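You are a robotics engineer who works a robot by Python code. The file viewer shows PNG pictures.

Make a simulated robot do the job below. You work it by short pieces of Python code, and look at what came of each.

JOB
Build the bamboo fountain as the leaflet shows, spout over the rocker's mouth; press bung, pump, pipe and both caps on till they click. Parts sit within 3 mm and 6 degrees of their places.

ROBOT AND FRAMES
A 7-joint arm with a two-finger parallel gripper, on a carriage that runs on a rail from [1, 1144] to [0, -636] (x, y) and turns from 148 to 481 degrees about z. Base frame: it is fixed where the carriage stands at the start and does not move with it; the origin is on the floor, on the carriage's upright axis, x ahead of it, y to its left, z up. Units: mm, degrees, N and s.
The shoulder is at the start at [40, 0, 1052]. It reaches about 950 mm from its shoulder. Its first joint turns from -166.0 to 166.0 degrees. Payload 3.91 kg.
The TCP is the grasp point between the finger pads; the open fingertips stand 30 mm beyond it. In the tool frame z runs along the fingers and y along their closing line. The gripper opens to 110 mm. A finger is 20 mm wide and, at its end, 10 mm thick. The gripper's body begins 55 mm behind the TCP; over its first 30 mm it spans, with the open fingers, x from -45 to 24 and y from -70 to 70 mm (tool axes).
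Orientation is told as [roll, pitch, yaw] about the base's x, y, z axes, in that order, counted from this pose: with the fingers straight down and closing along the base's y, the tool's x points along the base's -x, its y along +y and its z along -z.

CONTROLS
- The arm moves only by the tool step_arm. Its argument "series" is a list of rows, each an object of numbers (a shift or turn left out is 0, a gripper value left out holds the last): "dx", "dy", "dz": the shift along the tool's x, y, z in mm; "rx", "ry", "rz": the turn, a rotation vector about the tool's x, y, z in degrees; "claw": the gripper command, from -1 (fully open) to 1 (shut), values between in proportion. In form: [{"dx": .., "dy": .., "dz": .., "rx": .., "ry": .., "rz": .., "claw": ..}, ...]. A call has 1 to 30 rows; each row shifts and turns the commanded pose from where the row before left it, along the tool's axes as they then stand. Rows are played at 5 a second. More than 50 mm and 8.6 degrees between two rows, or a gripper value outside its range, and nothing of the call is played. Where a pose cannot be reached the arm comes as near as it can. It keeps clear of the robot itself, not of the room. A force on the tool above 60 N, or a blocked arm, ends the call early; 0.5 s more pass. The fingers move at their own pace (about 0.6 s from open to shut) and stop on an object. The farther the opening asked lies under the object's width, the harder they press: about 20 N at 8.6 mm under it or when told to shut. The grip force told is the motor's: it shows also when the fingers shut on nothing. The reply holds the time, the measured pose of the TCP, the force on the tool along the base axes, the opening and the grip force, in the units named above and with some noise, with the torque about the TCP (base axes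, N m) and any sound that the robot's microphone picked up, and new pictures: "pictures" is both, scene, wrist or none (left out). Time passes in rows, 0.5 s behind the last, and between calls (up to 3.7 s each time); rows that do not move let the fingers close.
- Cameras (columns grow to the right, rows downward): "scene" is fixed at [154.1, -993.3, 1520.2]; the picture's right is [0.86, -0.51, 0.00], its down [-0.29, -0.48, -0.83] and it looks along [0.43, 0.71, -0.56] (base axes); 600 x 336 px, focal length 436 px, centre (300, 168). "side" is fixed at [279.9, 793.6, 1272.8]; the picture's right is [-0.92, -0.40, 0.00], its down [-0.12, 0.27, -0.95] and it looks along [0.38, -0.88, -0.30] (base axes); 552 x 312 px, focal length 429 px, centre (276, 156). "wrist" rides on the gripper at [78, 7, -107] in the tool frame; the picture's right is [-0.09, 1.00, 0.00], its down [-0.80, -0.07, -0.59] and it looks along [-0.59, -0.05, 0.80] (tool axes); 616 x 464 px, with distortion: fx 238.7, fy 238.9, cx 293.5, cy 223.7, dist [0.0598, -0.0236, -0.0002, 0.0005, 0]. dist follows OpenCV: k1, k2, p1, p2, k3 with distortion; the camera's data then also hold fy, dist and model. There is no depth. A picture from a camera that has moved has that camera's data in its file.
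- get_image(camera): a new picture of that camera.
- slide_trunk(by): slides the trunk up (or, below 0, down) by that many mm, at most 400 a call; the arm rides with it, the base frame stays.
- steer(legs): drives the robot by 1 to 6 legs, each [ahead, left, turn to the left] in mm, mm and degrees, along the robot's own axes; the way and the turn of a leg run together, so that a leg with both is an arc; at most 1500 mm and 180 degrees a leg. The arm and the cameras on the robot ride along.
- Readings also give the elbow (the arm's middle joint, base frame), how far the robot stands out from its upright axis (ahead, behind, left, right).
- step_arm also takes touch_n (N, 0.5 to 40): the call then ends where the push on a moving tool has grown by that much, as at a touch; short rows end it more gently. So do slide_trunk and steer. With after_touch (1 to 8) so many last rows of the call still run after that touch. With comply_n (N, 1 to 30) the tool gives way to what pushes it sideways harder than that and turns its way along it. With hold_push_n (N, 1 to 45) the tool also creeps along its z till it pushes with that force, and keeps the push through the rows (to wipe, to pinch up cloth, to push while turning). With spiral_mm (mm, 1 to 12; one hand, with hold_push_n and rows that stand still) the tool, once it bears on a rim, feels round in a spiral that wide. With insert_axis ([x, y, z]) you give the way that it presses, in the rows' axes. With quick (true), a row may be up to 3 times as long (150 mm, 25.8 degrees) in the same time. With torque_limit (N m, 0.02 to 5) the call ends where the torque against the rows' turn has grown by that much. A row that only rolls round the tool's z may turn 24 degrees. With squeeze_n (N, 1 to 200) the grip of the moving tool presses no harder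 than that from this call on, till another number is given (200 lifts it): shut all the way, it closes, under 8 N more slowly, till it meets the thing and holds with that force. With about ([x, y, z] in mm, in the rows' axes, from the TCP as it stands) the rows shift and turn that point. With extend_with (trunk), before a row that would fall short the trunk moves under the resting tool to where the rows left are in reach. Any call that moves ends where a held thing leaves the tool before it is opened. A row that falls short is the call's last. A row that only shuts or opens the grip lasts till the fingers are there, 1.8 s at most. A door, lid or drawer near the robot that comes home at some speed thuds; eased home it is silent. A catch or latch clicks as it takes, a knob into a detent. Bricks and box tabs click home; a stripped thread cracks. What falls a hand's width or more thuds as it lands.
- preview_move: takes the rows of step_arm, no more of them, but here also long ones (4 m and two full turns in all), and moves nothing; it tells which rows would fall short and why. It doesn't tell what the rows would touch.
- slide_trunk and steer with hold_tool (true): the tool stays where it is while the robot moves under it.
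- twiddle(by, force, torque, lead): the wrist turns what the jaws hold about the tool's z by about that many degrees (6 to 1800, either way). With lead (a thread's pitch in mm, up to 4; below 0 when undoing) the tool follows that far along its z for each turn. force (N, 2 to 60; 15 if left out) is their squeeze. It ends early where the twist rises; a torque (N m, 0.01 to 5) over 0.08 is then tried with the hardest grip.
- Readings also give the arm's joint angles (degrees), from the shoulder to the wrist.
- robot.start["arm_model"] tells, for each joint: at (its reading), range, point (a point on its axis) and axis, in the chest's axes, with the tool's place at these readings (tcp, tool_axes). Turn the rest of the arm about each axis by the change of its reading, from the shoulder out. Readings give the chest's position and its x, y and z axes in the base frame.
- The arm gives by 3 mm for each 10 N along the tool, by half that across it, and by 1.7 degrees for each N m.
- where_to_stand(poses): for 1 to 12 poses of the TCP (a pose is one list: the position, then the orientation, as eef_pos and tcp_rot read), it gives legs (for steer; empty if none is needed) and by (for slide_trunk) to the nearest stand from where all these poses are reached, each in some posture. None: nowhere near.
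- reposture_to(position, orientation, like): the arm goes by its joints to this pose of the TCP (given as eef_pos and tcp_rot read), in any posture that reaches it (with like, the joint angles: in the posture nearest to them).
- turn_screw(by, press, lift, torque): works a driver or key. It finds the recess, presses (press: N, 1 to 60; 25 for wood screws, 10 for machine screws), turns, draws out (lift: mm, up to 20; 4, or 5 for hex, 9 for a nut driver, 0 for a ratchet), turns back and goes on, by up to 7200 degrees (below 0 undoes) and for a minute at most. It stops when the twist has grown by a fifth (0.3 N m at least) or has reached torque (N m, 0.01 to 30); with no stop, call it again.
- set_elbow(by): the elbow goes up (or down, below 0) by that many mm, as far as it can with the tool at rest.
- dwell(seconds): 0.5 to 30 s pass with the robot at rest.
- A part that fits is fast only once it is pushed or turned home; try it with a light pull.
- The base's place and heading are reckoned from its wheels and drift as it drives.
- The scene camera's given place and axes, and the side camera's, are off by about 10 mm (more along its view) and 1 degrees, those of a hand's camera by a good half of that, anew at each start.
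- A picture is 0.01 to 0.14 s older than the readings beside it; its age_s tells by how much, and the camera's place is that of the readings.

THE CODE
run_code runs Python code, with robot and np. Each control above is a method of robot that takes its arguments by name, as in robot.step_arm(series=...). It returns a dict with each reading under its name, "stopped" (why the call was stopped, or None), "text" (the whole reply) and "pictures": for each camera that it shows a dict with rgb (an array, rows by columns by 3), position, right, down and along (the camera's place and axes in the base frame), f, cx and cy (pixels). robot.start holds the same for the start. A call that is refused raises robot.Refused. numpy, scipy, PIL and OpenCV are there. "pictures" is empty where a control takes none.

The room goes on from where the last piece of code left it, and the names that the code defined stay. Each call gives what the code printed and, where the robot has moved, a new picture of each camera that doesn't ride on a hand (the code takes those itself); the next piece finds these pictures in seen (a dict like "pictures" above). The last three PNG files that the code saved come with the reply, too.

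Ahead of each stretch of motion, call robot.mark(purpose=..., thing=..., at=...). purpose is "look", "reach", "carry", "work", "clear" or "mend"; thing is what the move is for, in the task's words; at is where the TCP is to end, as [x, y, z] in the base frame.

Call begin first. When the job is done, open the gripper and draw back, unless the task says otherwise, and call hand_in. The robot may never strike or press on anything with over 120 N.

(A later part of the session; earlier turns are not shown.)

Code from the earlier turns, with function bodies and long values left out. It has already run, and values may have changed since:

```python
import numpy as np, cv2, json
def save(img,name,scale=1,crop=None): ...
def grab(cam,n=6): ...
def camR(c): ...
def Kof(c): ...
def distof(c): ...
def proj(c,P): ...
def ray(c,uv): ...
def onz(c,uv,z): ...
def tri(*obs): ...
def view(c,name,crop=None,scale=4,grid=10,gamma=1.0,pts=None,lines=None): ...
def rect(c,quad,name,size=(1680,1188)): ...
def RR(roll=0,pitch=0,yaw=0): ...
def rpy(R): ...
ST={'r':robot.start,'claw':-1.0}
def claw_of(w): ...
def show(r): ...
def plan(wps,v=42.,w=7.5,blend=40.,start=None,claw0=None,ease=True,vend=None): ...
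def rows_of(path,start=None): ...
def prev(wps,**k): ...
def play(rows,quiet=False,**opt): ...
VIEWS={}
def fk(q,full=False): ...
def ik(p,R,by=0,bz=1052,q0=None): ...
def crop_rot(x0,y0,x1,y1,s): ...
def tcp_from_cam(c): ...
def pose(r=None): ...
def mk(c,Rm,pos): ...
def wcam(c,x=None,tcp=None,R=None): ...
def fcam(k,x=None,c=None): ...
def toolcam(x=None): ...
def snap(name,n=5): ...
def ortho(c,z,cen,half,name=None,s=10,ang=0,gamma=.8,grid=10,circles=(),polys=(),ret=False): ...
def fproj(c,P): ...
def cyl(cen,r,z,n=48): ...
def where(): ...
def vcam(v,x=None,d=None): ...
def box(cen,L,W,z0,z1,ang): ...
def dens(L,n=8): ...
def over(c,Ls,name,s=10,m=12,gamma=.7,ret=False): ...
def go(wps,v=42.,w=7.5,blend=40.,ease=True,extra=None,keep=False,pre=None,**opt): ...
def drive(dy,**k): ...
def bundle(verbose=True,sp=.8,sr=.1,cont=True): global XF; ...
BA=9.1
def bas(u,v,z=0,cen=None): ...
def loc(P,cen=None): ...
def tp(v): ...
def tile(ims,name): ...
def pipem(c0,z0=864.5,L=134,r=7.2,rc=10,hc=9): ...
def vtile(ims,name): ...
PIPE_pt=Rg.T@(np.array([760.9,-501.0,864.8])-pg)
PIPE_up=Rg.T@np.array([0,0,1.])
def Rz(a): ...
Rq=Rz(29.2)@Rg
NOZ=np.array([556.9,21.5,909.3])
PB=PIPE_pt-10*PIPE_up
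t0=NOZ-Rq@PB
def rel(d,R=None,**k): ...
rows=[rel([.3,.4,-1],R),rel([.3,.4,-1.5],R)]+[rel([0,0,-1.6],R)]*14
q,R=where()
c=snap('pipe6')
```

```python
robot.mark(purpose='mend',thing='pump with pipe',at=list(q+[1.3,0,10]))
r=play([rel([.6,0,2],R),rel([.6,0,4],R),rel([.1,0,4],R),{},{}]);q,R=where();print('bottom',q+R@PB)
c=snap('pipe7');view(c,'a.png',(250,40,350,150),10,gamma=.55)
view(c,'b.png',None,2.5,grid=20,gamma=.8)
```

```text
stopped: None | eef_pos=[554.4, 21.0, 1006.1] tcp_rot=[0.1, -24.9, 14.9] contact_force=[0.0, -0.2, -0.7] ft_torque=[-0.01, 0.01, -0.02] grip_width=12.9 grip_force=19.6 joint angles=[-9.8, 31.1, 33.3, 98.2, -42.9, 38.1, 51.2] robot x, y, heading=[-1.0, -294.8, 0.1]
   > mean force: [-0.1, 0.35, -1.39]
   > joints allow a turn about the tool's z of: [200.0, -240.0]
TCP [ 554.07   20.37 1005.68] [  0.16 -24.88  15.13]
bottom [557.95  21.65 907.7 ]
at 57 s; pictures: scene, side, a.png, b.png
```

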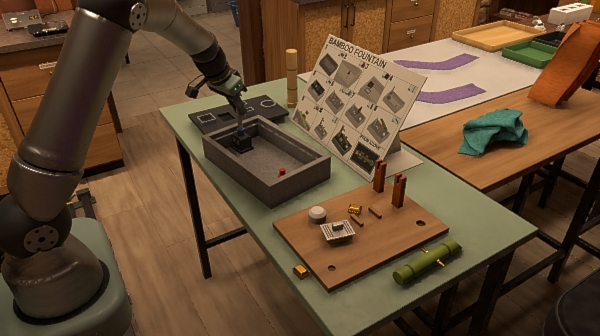

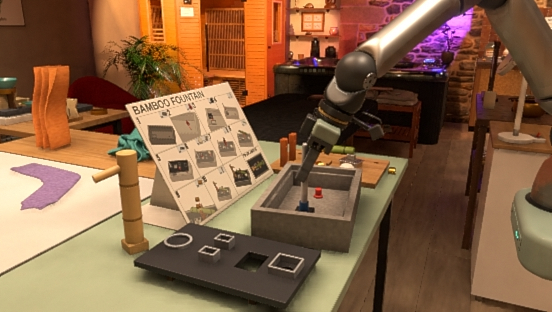

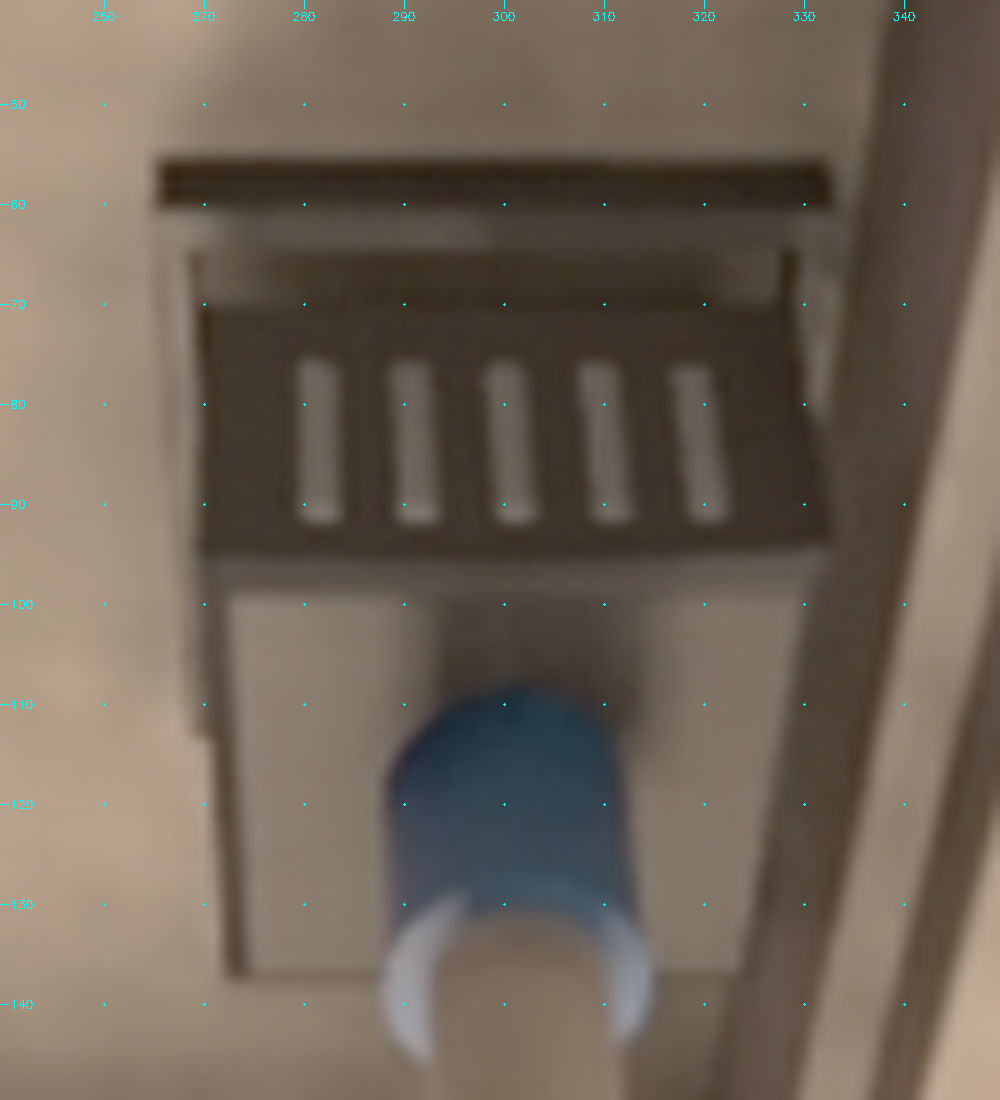

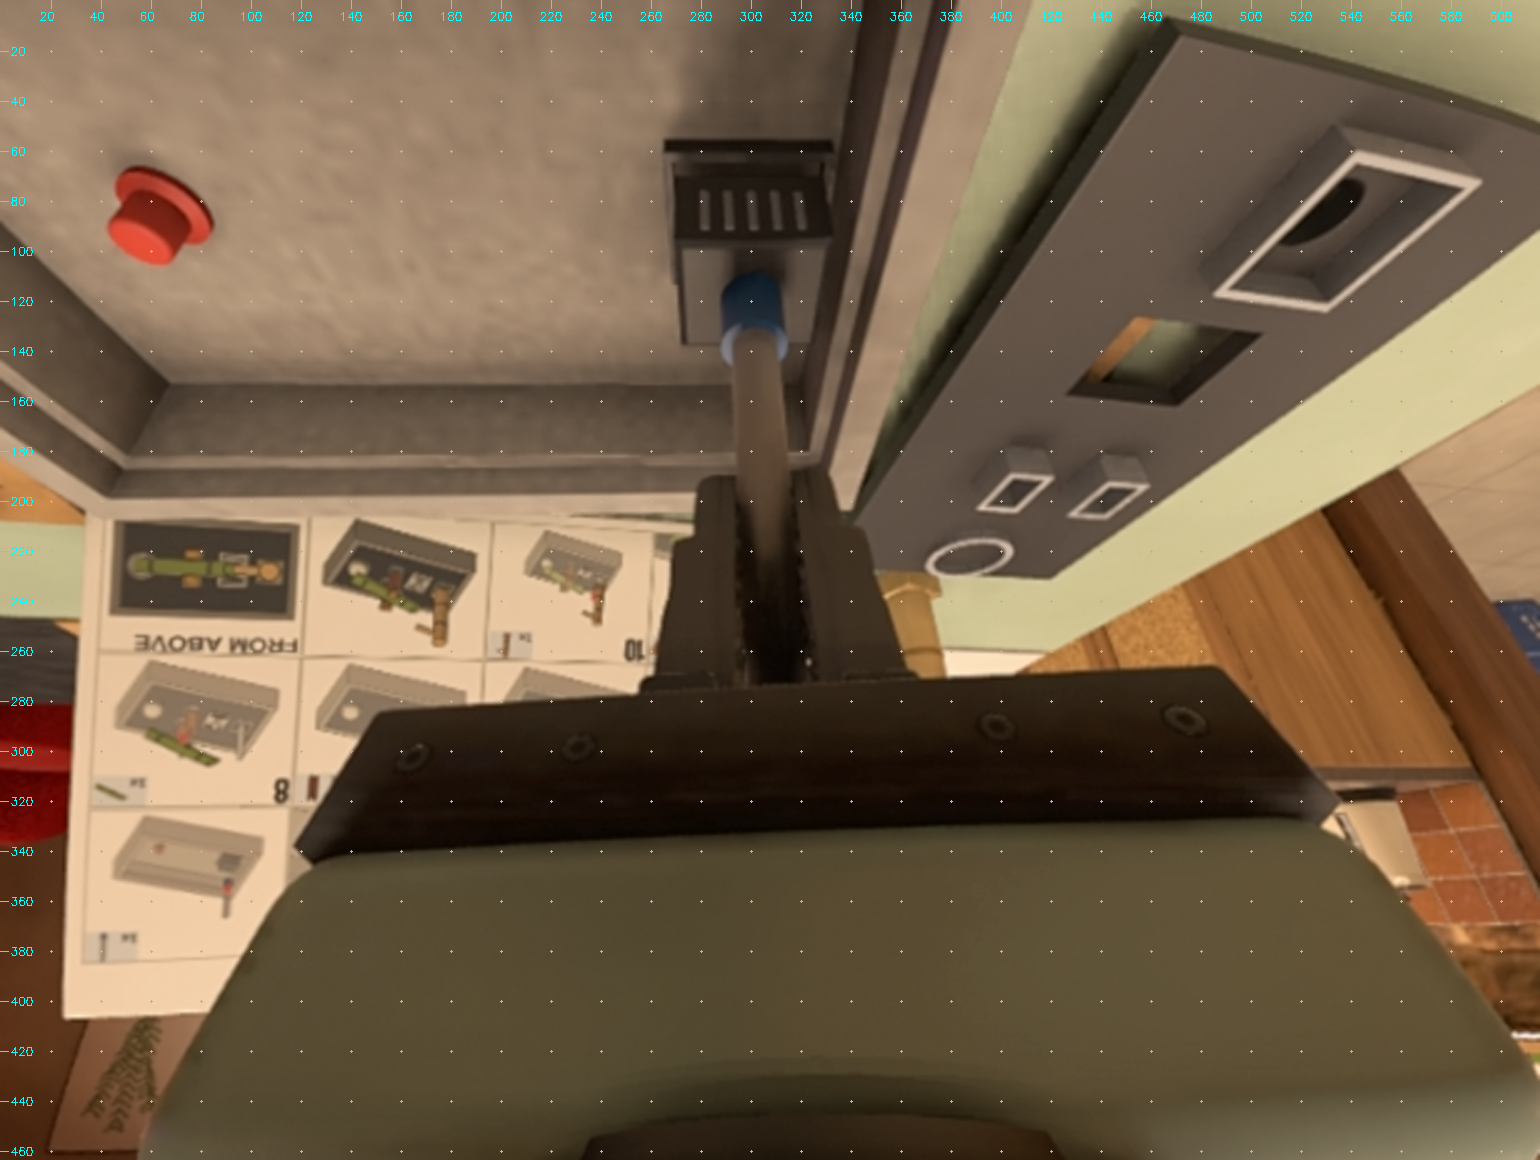

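```python
for uv in ((268.3,64.6),(329.7,64.6)): print('frame',loc(onz(c,uv,871.1)))
for uv in ((265.3,55.3),(332.3,55.7)): print('frame foot',loc(onz(c,uv,864)))
for z in (876.5,877.6):
  for uv in ((269.6,70.3),(328.7,70.3)): print('pump',z,loc(onz(c,uv,z)))
a=q+R@PB;print(loc(a),R@PIPE_up)
over(c,box(a,38,46,a[2]-30,a[2]-2,BA)+[cyl(a,9.5,a[2])],'a.png',s=12,gamma=.55)
```

```text
frame [-18.97  84.89 871.1 ]
frame [-19.24 132.73 871.1 ]
frame foot [-21.82  82.67 864.  ]
frame foot [-21.9  135.07 864.  ]
pump 876.5 [-17.81  85.87 876.5 ]
pump 876.5 [-18.03 131.59 876.5 ]
pump 877.6 [-18.41  85.92 877.6 ]
pump 877.6 [-18.63 131.38 877.6 ]
[  1.52 108.99 907.7 ] [-0. -0.  1.]
at 57 s; pictures: a.png
```

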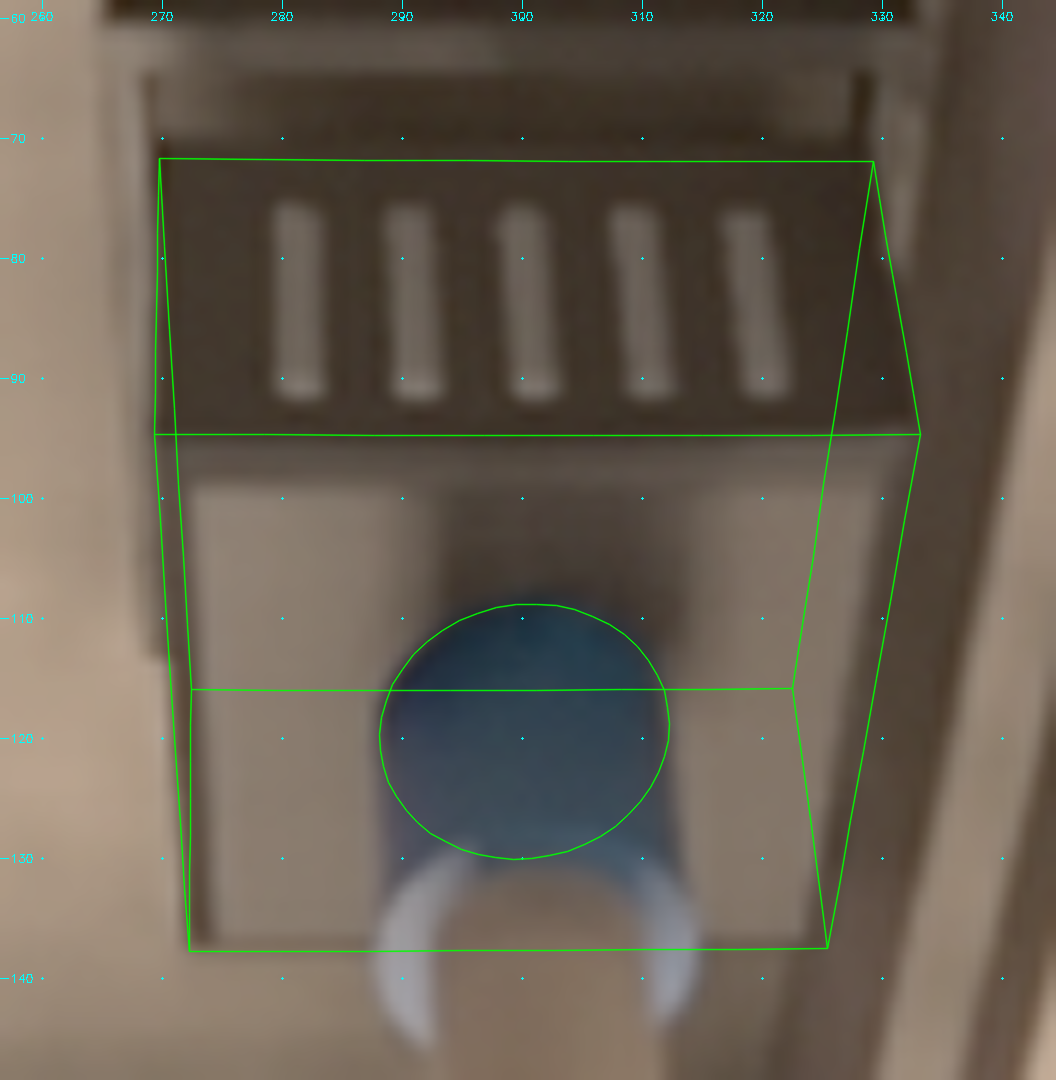

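```python
robot.mark(purpose='mend',thing='pump with pipe',at=list(q+[0,0,-12]))
r=play([rel([0,0,-2.5],R),rel([0,0,-3],R),rel([0,0,-2.5],R),rel([0,0,-2],R),rel([0,0,-2],R),rel([0,0,-1.5],R),{},{}]);q,_=where();print('bottom',q+_@PB)
```

```text
stopped: None | eef_pos=[554.0, 21.3, 994.7] tcp_rot=[0.1, -25.1, 15.0] contact_force=[0.3, -0.3, 5.4] ft_torque=[-0.08, 0.0, 0.01] grip_width=12.9 grip_force=19.8 joint angles=[-10.7, 31.9, 32.1, 98.9, -44.2, 36.7, 52.7] robot x, y, heading=[-1.0, -294.8, 0.1]
   > mean force: [-0.44, -0.6, 3.75]
   > joints allow a turn about the tool's z of: [200.0, -240.0]
TCP [554.08  20.3  993.53] [  0.04 -24.8   15.02]
bottom [557.88  21.34 895.54]
at 59 s; pictures: scene, side
```

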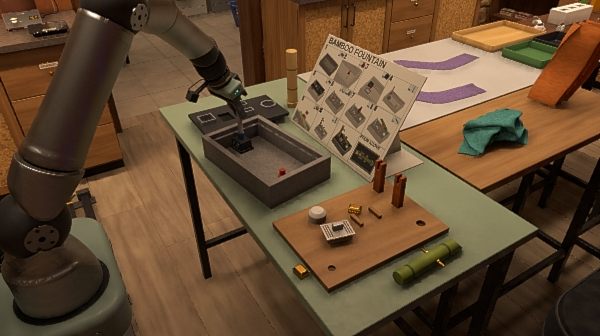

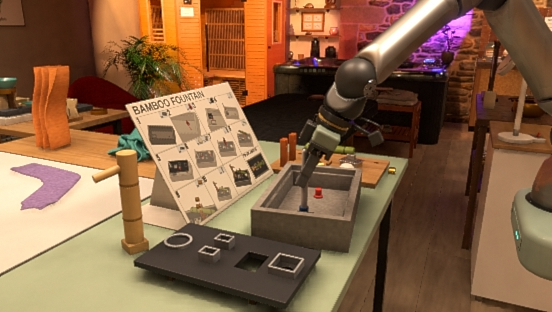

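```python
def heard(r): return [l for l in r['text'].split('\n') if l.startswith('heard')]
for i in range(3):
    r=play([rel([0,0,-1.2],R),rel([0,0,-1.2],R),{},{}])
    F=np.array(r['mean force']) if 'mean force' in r else np.array(r['contact_force'])
    if heard(r) or np.hypot(F[0],F[1])>1.8: break
q,_=where();print('bottom',q+_@PB)
```

```text
stopped: None | eef_pos=[553.9, 21.3, 994.6] tcp_rot=[0.0, -25.0, 15.0] contact_force=[0.5, -0.4, 8.3] ft_torque=[-0.05, 0.0, 0.0] grip_width=12.9 grip_force=19.9 joint angles=[-10.8, 31.8, 32.0, 99.0, -44.3, 36.6, 52.8] robot x, y, heading=[-1.0, -294.8, 0.1]
   > mean force: [-0.2, -0.49, 8.12]
   > joints allow a turn about the tool's z of: [200.0, -240.0]
stopped: None | eef_pos=[553.7, 21.3, 994.6] tcp_rot=[0.0, -25.1, 15.0] contact_force=[-0.7, -1.0, 12.3] ft_torque=[-0.09, 0.02, -0.04] grip_width=12.9 grip_force=19.9 joint angles=[-10.9, 31.8, 31.9, 99.0, -44.4, 36.5, 52.9] robot x, y, heading=[-1.0, -294.8, 0.1]
   > mean force: [-0.08, -0.89, 12.35]
   > joints allow a turn about the tool's z of: [200.0, -240.0]
stopped: None | eef_pos=[553.5, 21.4, 994.6] tcp_rot=[0.0, -25.4, 15.0] contact_force=[1.2, -2.0, 17.9] ft_torque=[-0.16, 0.1, 0.01] grip_width=12.9 grip_force=20.0 joint angles=[-11.0, 31.8, 31.8, 99.0, -44.5, 36.5, 53.0] robot x, y, heading=[-1.0, -294.8, 0.1]
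   > mean force: [0.48, -0.82, 18.44]
   > joints allow a turn about the tool's z of: [200.0, -240.0]
TCP [554.05  20.66 993.9 ] [ -0.09 -25.22  15.15]
bottom [558.6   21.7  895.95]
at 62 s; pictures: scene, side
```

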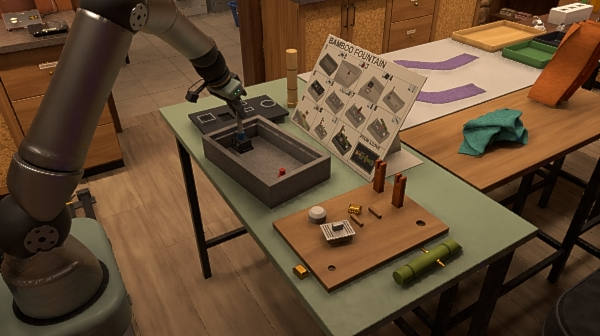

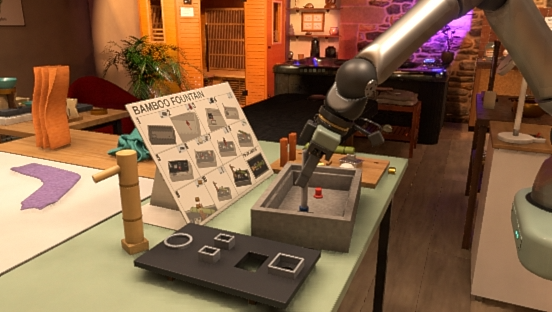

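```python
for i in range(2):
    r=play([rel([0,0,-1.1],R),rel([0,0,-1.1],R),{},{}])
    F=np.array(r['mean force'])
    if heard(r) or np.hypot(F[0],F[1])>2: break
q,_=where();print('bottom',q+_@PB)
c=snap('pipe8');view(c,'a.png',(250,50,350,200),7,gamma=.6)
```

```text
stopped: None | eef_pos=[553.5, 21.4, 994.6] tcp_rot=[0.0, -25.4, 15.0] contact_force=[0.0, -1.0, 22.6] ft_torque=[-0.17, 0.09, -0.05] grip_width=12.9 grip_force=20.0 joint angles=[-11.1, 31.8, 31.7, 99.0, -44.5, 36.4, 53.1] robot x, y, heading=[-1.0, -294.8, 0.1]
   > mean force: [0.3, -1.84, 22.12]
   > joints allow a turn about the tool's z of: [200.0, -240.0]
stopped: None | eef_pos=[553.5, 21.3, 994.4] tcp_rot=[0.1, -25.8, 15.1] contact_force=[1.2, -1.3, 24.8] ft_torque=[-0.11, 0.0, -0.06] grip_width=12.9 grip_force=19.5 joint angles=[-11.2, 31.7, 31.5, 99.3, -44.8, 35.9, 53.4] robot x, y, heading=[-1.0, -294.7, 0.1]
   > mean force: [1.05, -0.51, 25.46]
   > joints allow a turn about the tool's z of: [200.0, -240.0]
TCP [554.44  20.76 994.29] [ -0.01 -25.47  15.24]
bottom [559.36  22.05 896.36]
at 63 s; pictures: scene, side, a.png
```

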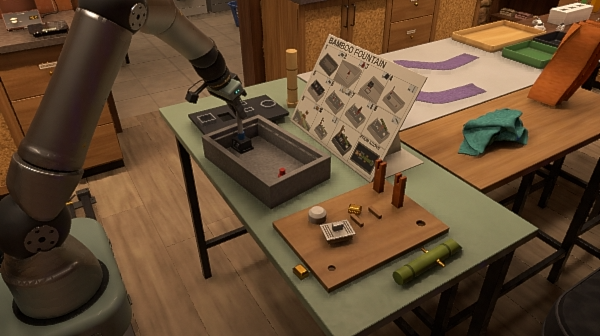

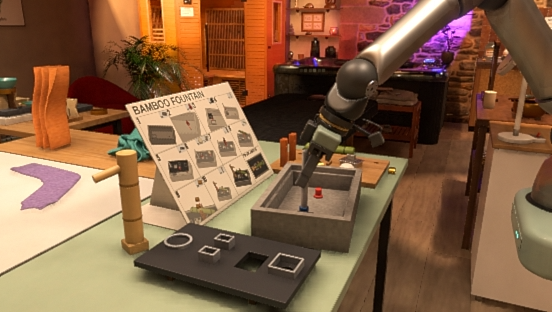

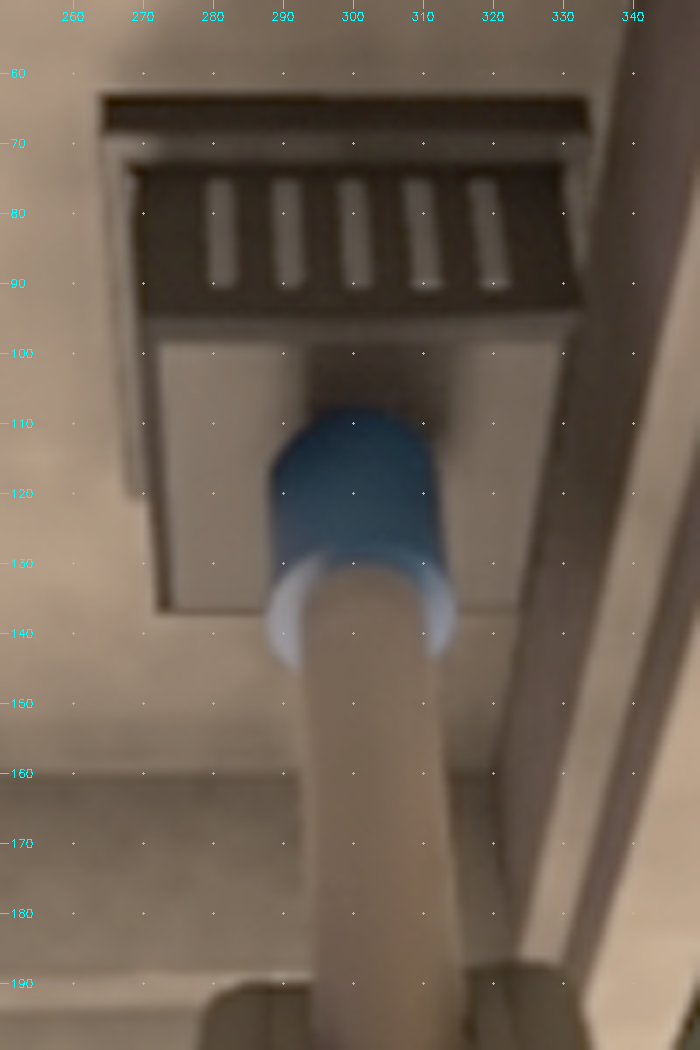

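```python
from scipy.ndimage import map_coordinates,gaussian_filter1d
import matplotlib; matplotlib.use('Agg')
import matplotlib.pyplot as plt
def prof(c,z,us,vs):
    g=c['rgb'].astype(float).mean(2);out=[]
    for v_ in vs:
        uv=fproj(c,np.array([bas(u,v_,z) for u in us]));out.append(map_coordinates(g,[uv[:,1],uv[:,0]],order=3))
    return np.mean(out,0)
us=np.arange(-30,45,.05)
fig,ax=plt.subplots(2,1,figsize=(16,10))
for v in ('pipe3','pipe4','pipe5','pipe8'):
    c=wcam(VIEWS[v]);
    f=prof(c,871.1,us,np.arange(90,96,.5));t=prof(c,895.3,us,np.arange(91,95,.5))
    d=np.abs(gaussian_filter1d(f,6,order=1));e=np.abs(gaussian_filter1d(t,6,order=1))
    from scipy.signal import find_peaks
    print(v,'frame plane',us[find_peaks(d,height=d.max()*.12)[0]][:5],'top plane',us[find_peaks(e,height=e.max()*.12)[0]], c['position'])
    ax[0].plot(us,f,label=v);ax[1].plot(us,t,label=v)
ax[0].legend();ax[0].grid();ax[1].grid();plt.savefig('a.png');plt.close()
```

```text
Traceback (most recent call last):
  File "code53", line 3, in <module>
    import matplotlib; matplotlib.use('Agg')
    ^^^^^^^^^^^^^^^^^
ModuleNotFoundError: No module named 'matplotlib'
at 63 s; pictures: none, as the robot has not moved
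```

```python
from scipy.ndimage import map_coordinates,gaussian_filter1d
from scipy.signal import find_peaks
def prof(c,z,us,vs):
    g=c['rgb'].astype(float).mean(2);out=[]
    for v_ in vs:
        uv=fproj(c,np.array([bas(u,v_,z) for u in us]));out.append(map_coordinates(g,[uv[:,1],uv[:,0]],order=3))
    return np.mean(out,0)
us=np.arange(-40,30,.05);ims=[]
for v in ('pipe3','pipe4','pipe5','pipe8'):
    c=wcam(VIEWS[v]);
    f=prof(c,871.1,us,np.arange(100,118,1.));t=prof(c,895.3,us,np.arange(91,94,.5))
    d=np.abs(gaussian_filter1d(f,5,order=1));e=np.abs(gaussian_filter1d(t,5,order=1))
    print(v,'frame plane',us[find_peaks(d,height=d.max()*.15)[0]][:5],'top plane',us[find_peaks(e,height=e.max()*.12)[0]], loc(c['position']))
    ims.append(ortho(c,871.1,bas(-5,109),(25,30),s=9,ang=BA,grid=5,gamma=.6,ret=True))
tile(ims,'a.png')
```

```text
pipe3 frame plane [-25.85 -22.1  -19.7  -17.75  -7.35] top plane [-39.15 -36.7  -33.55 -31.2  -29.8  -18.2  -15.6   17.2   18.8 ] [-128.06   97.53 1095.43]
pipe4 frame plane [-25.   -21.25 -18.35 -16.25  -4.75] top plane [-37.3  -34.   -31.5  -29.85 -19.5  -17.1  -14.15  18.7   20.75] [-125.46   93.68 1068.36]
pipe5 frame plane [-27.65 -24.95 -21.1  -18.6  -16.95] top plane [-39.65 -37.7  -34.2  -32.1  -17.5  -14.7   18.1   19.75] [-124.14   96.81 1058.91]
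pipe8 frame plane [-24.75 -21.   -18.05 -16.    -4.3 ] top plane [-37.6  -34.05 -31.85 -16.5  -13.85  19.7   21.15] [-124.7    95.17 1058.56]
at 63 s; pictures: a.png
```

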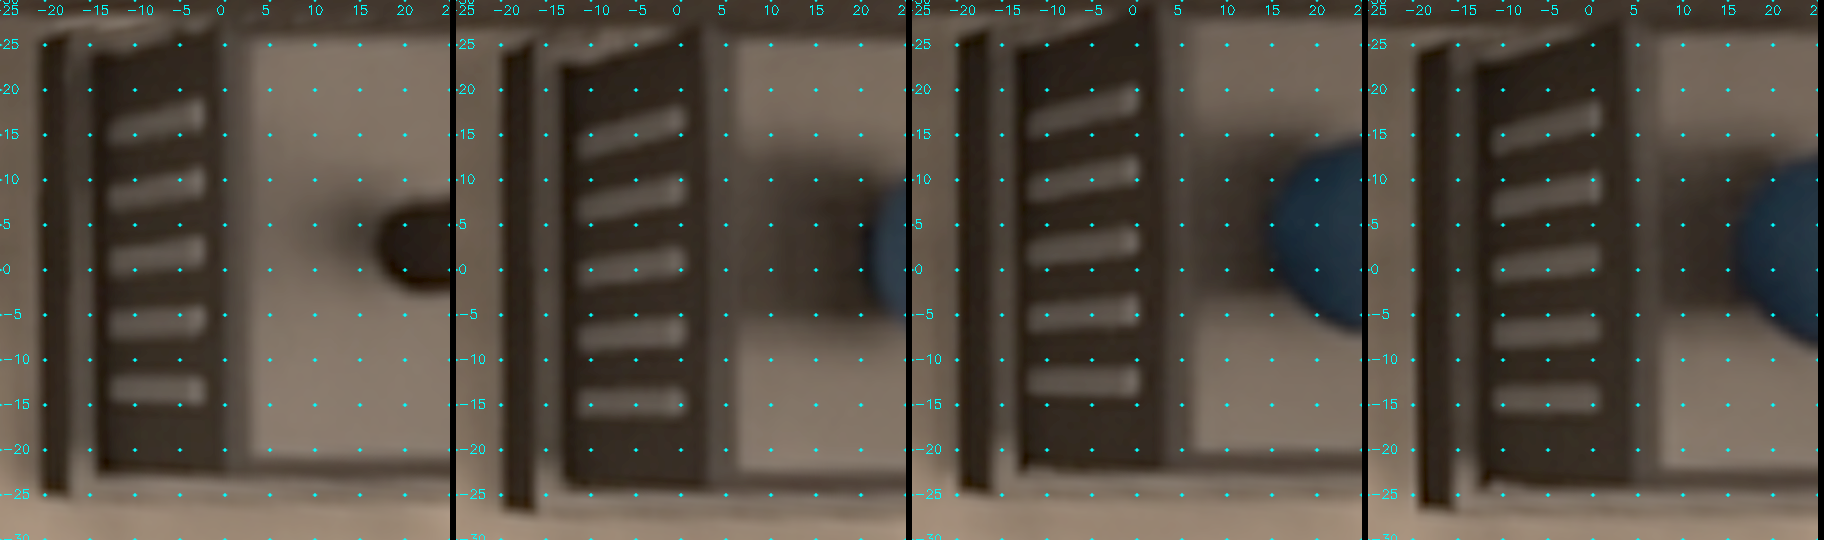

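```python
r=play([rel([0,0,4],R),rel([0,0,5],R),rel([0,0,4],R),rel([0,0,2.5],R),{},{}]);q,_=where();print('bottom',q+_@PB)
```

```text
stopped: None | eef_pos=[553.3, 21.0, 995.8] tcp_rot=[0.1, -25.1, 15.0] contact_force=[0.8, 0.3, -1.8] ft_torque=[-0.01, -0.09, -0.03] grip_width=12.8 grip_force=20.0 joint angles=[-10.7, 31.6, 32.0, 98.9, -43.8, 36.7, 52.3] robot x, y, heading=[-1.0, -294.8, 0.1]
   > mean force: [0.29, -0.17, -1.2]
   > joints allow a turn about the tool's z of: [200.0, -240.0]
TCP [554.34  20.7  996.32] [  0.06 -25.09  15.16]
bottom [558.62  21.92 898.36]
at 65 s; pictures: scene, side
```

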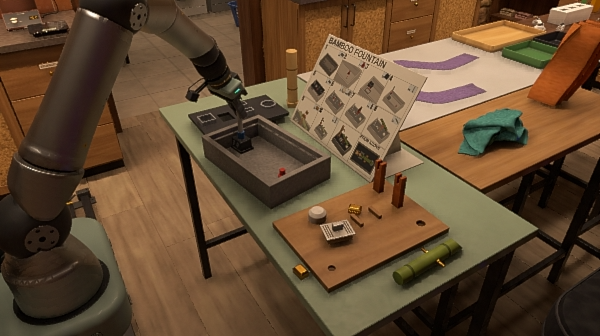

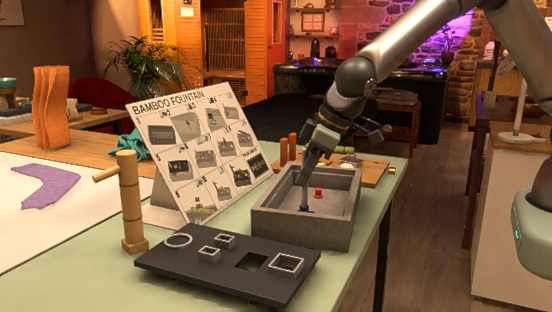

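```python
robot.mark(purpose='mend',thing='pump with pipe',at=list(q+[0,0,-2.5]))
r=play([rel([0,0,d],R) for d in (4,9,14,12,4,-4,-12,-11,-6)]+[{},{}]);q,_=where();print('bottom',q+_@PB)
c=snap('pipe9');view(c,'a.png',(250,40,350,150),10,gamma=.55)
```

```text
stopped: None | eef_pos=[553.9, 21.0, 1006.4] tcp_rot=[0.3, -24.9, 15.0] contact_force=[-0.2, -0.3, -1.5] ft_torque=[0.0, 0.01, -0.02] grip_width=12.8 grip_force=20.1 joint angles=[-10.6, 30.8, 32.1, 98.3, -42.0, 37.7, 50.6] robot x, y, heading=[-1.0, -294.8, 0.1]
   > mean force: [0.15, -0.15, -1.6]
   > joints allow a turn about the tool's z of: [200.0, -240.0]
TCP [ 554.91   21.35 1005.48] [  0.09 -24.78  15.1 ]
bottom [558.65  22.47 907.5 ]
at 67 s; pictures: scene, side, a.png
```

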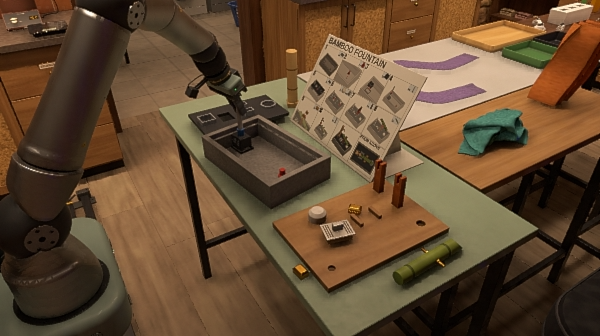

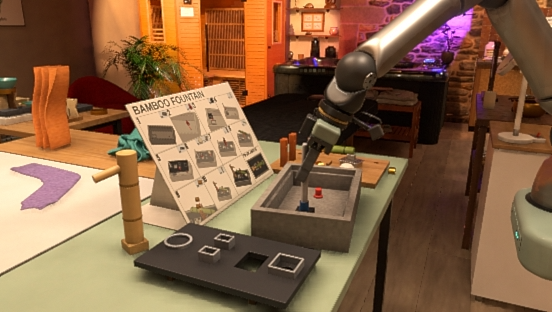

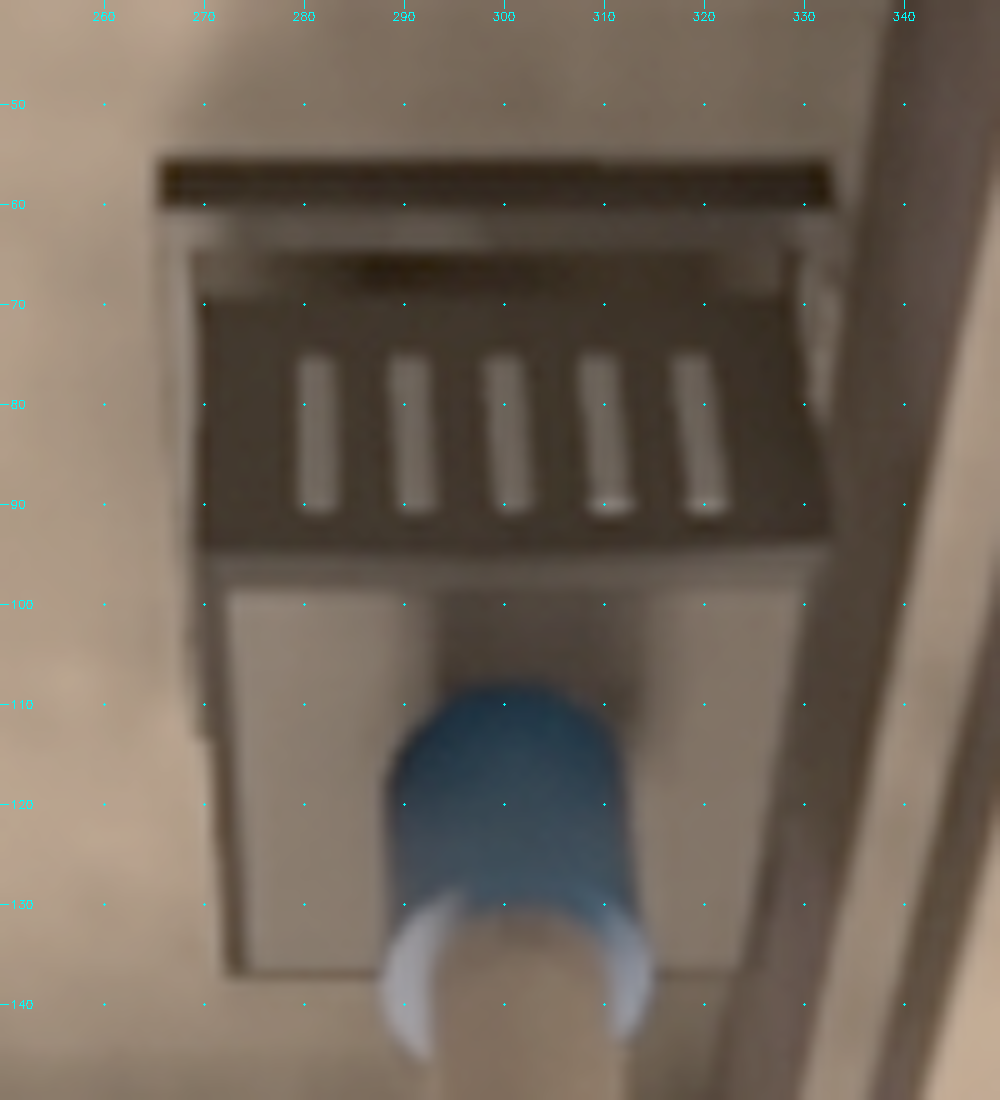

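```python
r=play([rel([0,0,-2],R,ry=-0.3),rel([0,0,-3],R),rel([0,0,-3],R),rel([0,0,-2.5],R),rel([0,0,-2],R),rel([0,0,-1.5],R),rel([0,0,-1.5],R),{},{}])
for i in range(3):
    F=np.array(r['mean force'])
    if heard(r) or np.hypot(F[0],F[1])>2.2: break
    r=play([rel([0,0,-1.3],R),rel([0,0,-1.3],R),{},{}])
q,_=where();print('bottom',q+_@PB)
```

```text
stopped: None | eef_pos=[554.6, 19.7, 994.1] tcp_rot=[0.1, -25.2, 14.9] contact_force=[-0.7, 0.2, 6.8] ft_torque=[-0.05, -0.08, -0.05] grip_width=12.8 grip_force=19.8 joint angles=[-10.7, 31.8, 32.1, 99.0, -44.5, 36.5, 52.9] robot x, y, heading=[-1.0, -294.8, 0.1]
   > mean force: [-0.32, -0.61, 5.18]
   > joints allow a turn about the tool's z of: [200.0, -240.0]
stopped: None | eef_pos=[554.3, 19.7, 994.0] tcp_rot=[0.1, -25.3, 15.1] contact_force=[-1.0, 0.0, 10.6] ft_torque=[-0.07, -0.06, -0.01] grip_width=12.8 grip_force=20.1 joint angles=[-10.8, 31.8, 32.0, 99.1, -44.6, 36.4, 53.1] robot x, y, heading=[-1.0, -294.8, 0.1]
   > mean force: [-1.2, -0.9, 10.45]
   > joints allow a turn about the tool's z of: [200.0, -240.0]
stopped: None | eef_pos=[554.4, 19.6, 994.0] tcp_rot=[0.2, -25.3, 15.1] contact_force=[-1.5, -0.4, 16.3] ft_torque=[-0.09, 0.03, -0.02] grip_width=12.8 grip_force=20.1 joint angles=[-10.7, 31.9, 32.0, 99.1, -44.6, 36.3, 53.0] robot x, y, heading=[-1.0, -294.7, 0.1]
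   > mean force: [-2.03, -0.46, 16.83]
   > joints allow a turn about the tool's z of: [200.0, -240.0]
stopped: None | eef_pos=[554.2, 19.7, 993.9] tcp_rot=[0.2, -25.4, 15.1] contact_force=[-2.1, -1.4, 22.4] ft_torque=[-0.15, 0.07, -0.03] grip_width=12.8 grip_force=20.3 joint angles=[-10.9, 31.9, 31.8, 99.1, -44.7, 36.2, 53.1] robot x, y, heading=[-1.0, -294.8, 0.1]
   > mean force: [-0.91, -1.09, 21.4]
   > joints allow a turn about the tool's z of: [200.0, -240.0]
TCP [554.26  21.   993.89] [ -0.02 -25.37  15.19]
bottom [559.02  22.22 895.95]
at 72 s; pictures: scene, side
```

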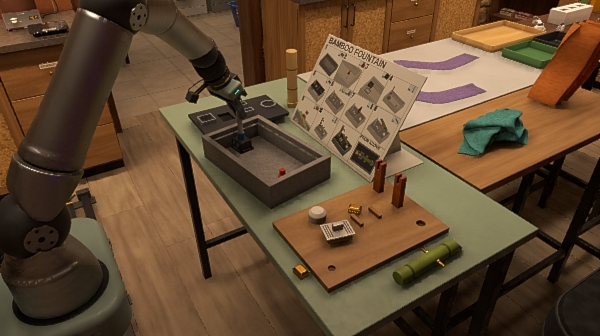

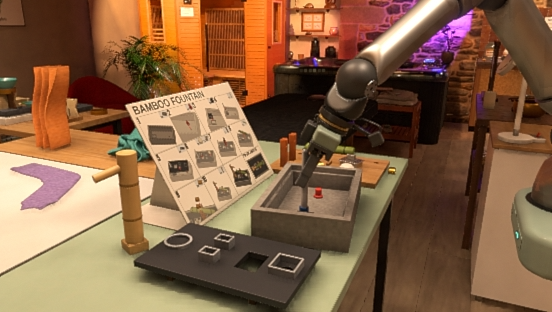

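```python
r=play([rel([0,.1,-1.5],R),rel([0,.2,-1.5],R),rel([0,.1,-1.5],R),{},{}])
q,_=where();print('bottom',q+_@PB)
c=snap('pipe10');view(c,'a.png',(250,50,350,200),7,gamma=.6)
```

```text
stopped: None | eef_pos=[553.4, 20.7, 992.2] tcp_rot=[0.0, -25.9, 15.0] contact_force=[0.4, -2.4, 27.0] ft_torque=[-0.14, -0.14, -0.08] grip_width=12.9 grip_force=20.1 joint angles=[-11.5, 31.9, 31.2, 99.4, -45.4, 35.6, 54.0] robot x, y, heading=[-1.0, -294.8, 0.1]
   > mean force: [-0.23, -2.71, 26.6]
   > joints allow a turn about the tool's z of: [200.0, -240.0]
TCP [552.81  21.32 991.94] [ -0.09 -25.74  15.11]
bottom [558.22  22.6  894.04]
at 73 s; pictures: scene, side, a.png
```

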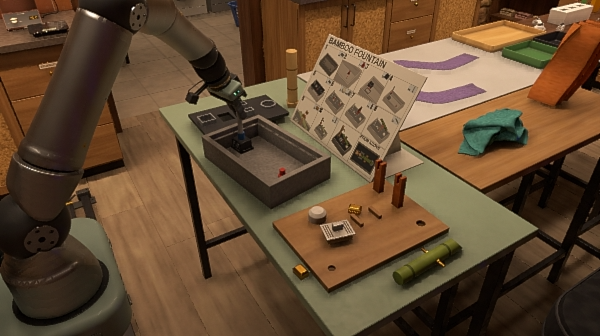

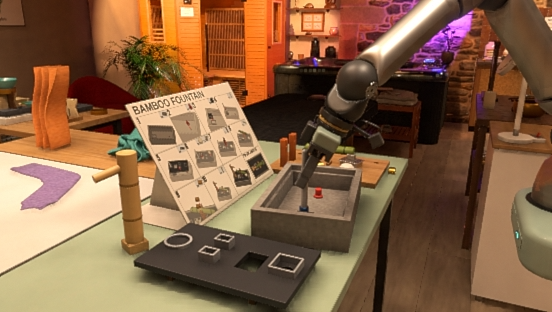

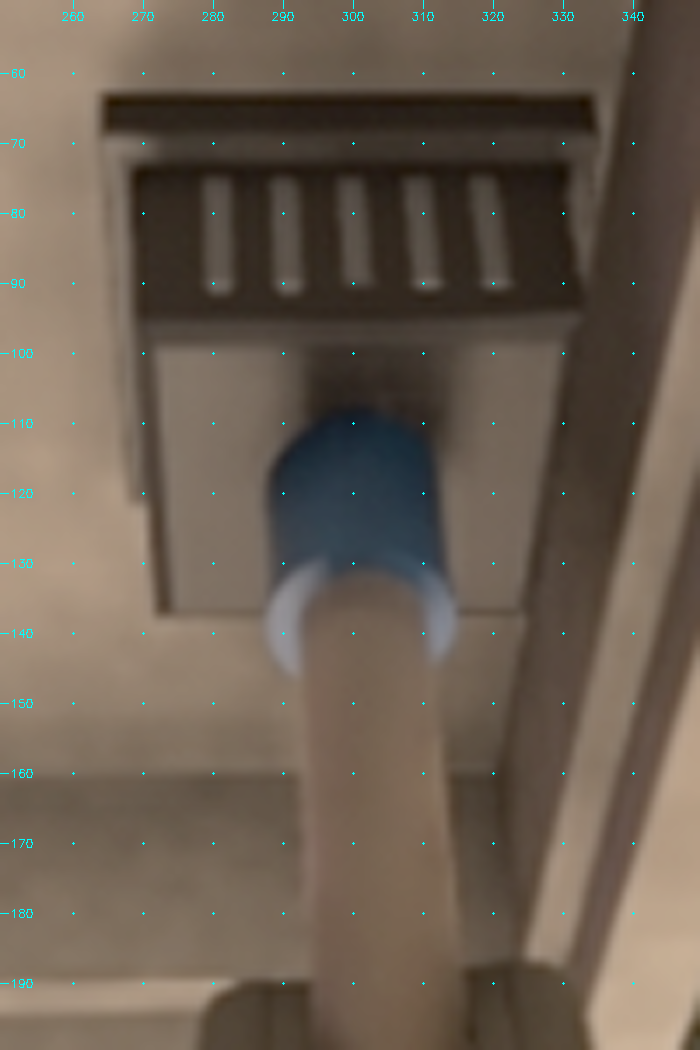

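```python
tc=toolcam()
def onplane(c,uv,n,d):
    o,r_=ray(c,uv);n=np.array(n,float);return o+r_*(d-n@o)/(n@r_)
for uv in [(320,187.5),(327,186.3),(332,188),(335,196),(337.5,209),(346,210),(349,222),(351,232),(357,243),(362,266)]:
    print(uv,onplane(tc,uv,(1,0,0),9.56)-[0,7.4,0])
for uv in [(283,190),(278,192),(276,205),(276,213),(267.5,215.5),(266,235),(262,250),(259,270)]:
    print(uv,onplane(tc,uv,(1,0,0),9.56)+[0,7.4,0])
S1=fcam('S',c=grab('scene',6));D1=fcam('D',c=grab('side',6))
view(S1,'a.png',(170,30,290,170),8,gamma=.6);view(D1,'b.png',(280,70,410,230),7,gamma=.6)
```

```text
(320, 187.5) [ 9.56  2.51 29.17]
(327, 186.3) [ 9.56  7.15 30.07]
(332, 188) [ 9.56 10.05 27.22]
(335, 196) [ 9.56 10.57 16.77]
(337.5, 209) [ 9.56 10.01  2.19]
(346, 210) [ 9.56 14.43  0.57]
(349, 222) [  9.56  14.03 -10.75]
(351, 232) [  9.56  13.49 -19.03]
(357, 243) [  9.56  14.64 -27.31]
(362, 266) [  9.56  13.66 -41.59]
(283, 190) [ 9.56 -7.03 29.63]
(278, 192) [  9.56 -10.23  27.39]
(276, 205) [  9.56 -10.51  11.29]
(276, 213) [ 9.56 -9.95  2.55]
(267.5, 215.5) [  9.56 -14.66   0.59]
(266, 235) [  9.56 -13.78 -17.04]
(262, 250) [  9.56 -14.56 -28.11]
(259, 270) [  9.56 -14.42 -40.61]
at 73 s; pictures: a.png, b.png
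```

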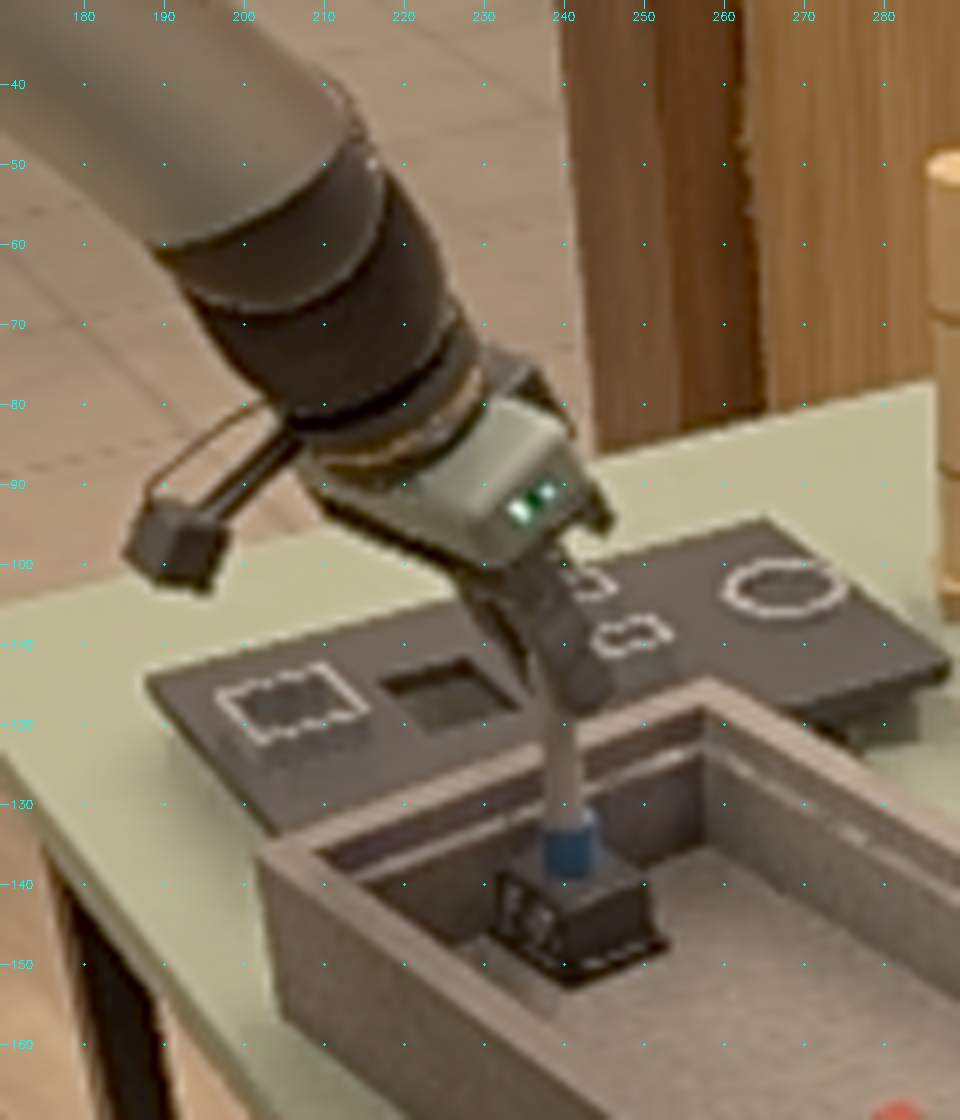

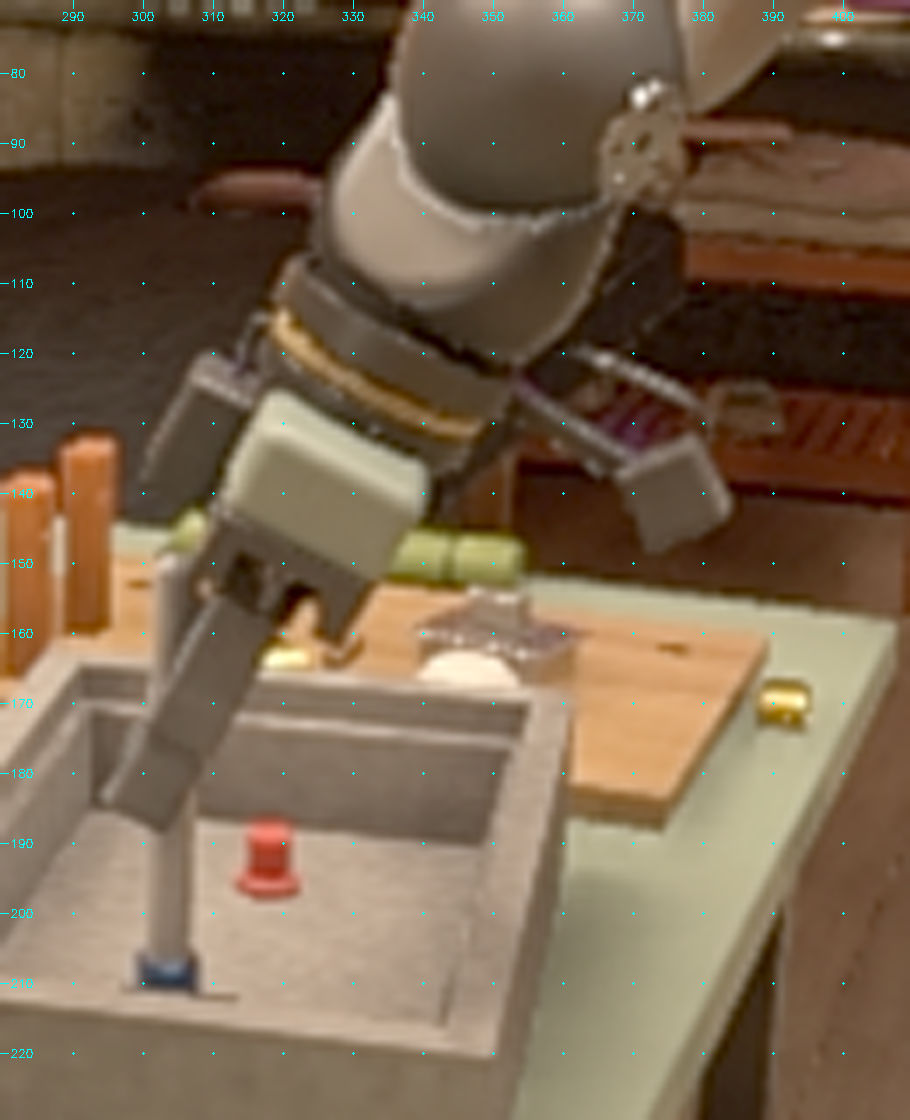

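```python
robot.mark(purpose='mend',thing='pump',at=list(bas(-11.3,109.3,924.7)))
r=play([rel([0,-.2,4],R),rel([0,-.2,5],R),rel([0,0,4],R),dict(claw=claw_of(27))]);q,R=where()
a=q+R@(PIPE_pt+80*PIPE_up);print(loc(a))
Rm=RR(0,-40,BA);t1=np.array([a[0],a[1],895.3])-Rm@[10,0,30]
r=go([(t1+[0,0,50],Rm,claw_of(27)),(t1+[0,0,12],Rm,claw_of(27))],v=14,w=5,blend=8);q,R=where()
c=snap('pipe11');view(c,'a.png',(230,110,390,285),6,gamma=.55)
```

```text
stopped: None | eef_pos=[554.0, 20.2, 992.1] tcp_rot=[0.0, -25.0, 15.0] contact_force=[-0.6, 0.2, 0.2] ft_torque=[0.03, -0.01, 0.03] grip_width=26.7 grip_force=0.1 joint angles=[-10.8, 32.0, 31.8, 99.1, -44.3, 36.4, 52.7] robot x, y, heading=[-1.0, -294.7, 0.1]
   > joints allow a turn about the tool's z of: [200.0, -240.0]
TCP [553.73  20.   990.75] [ -0.09 -24.85  15.18]
[  1.07 108.48 982.77]
stopped: None | eef_pos=[547.8, 20.3, 937.3] tcp_rot=[0.2, -40.3, 8.7] contact_force=[0.4, 1.0, -0.4] ft_torque=[-0.04, -0.02, 0.02] grip_width=26.7 grip_force=0.1 joint angles=[-34.8, 31.5, 4.5, 111.0, -88.2, 20.6, 110.3] robot x, y, heading=[-1.0, -294.8, 0.1]
   > joints allow a turn about the tool's z of: [60.0, -280.0]
TCP [547.93  20.3  937.6 ] [  0.19 -40.16   8.72]
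at 76 s; pictures: scene, side, a.png
```

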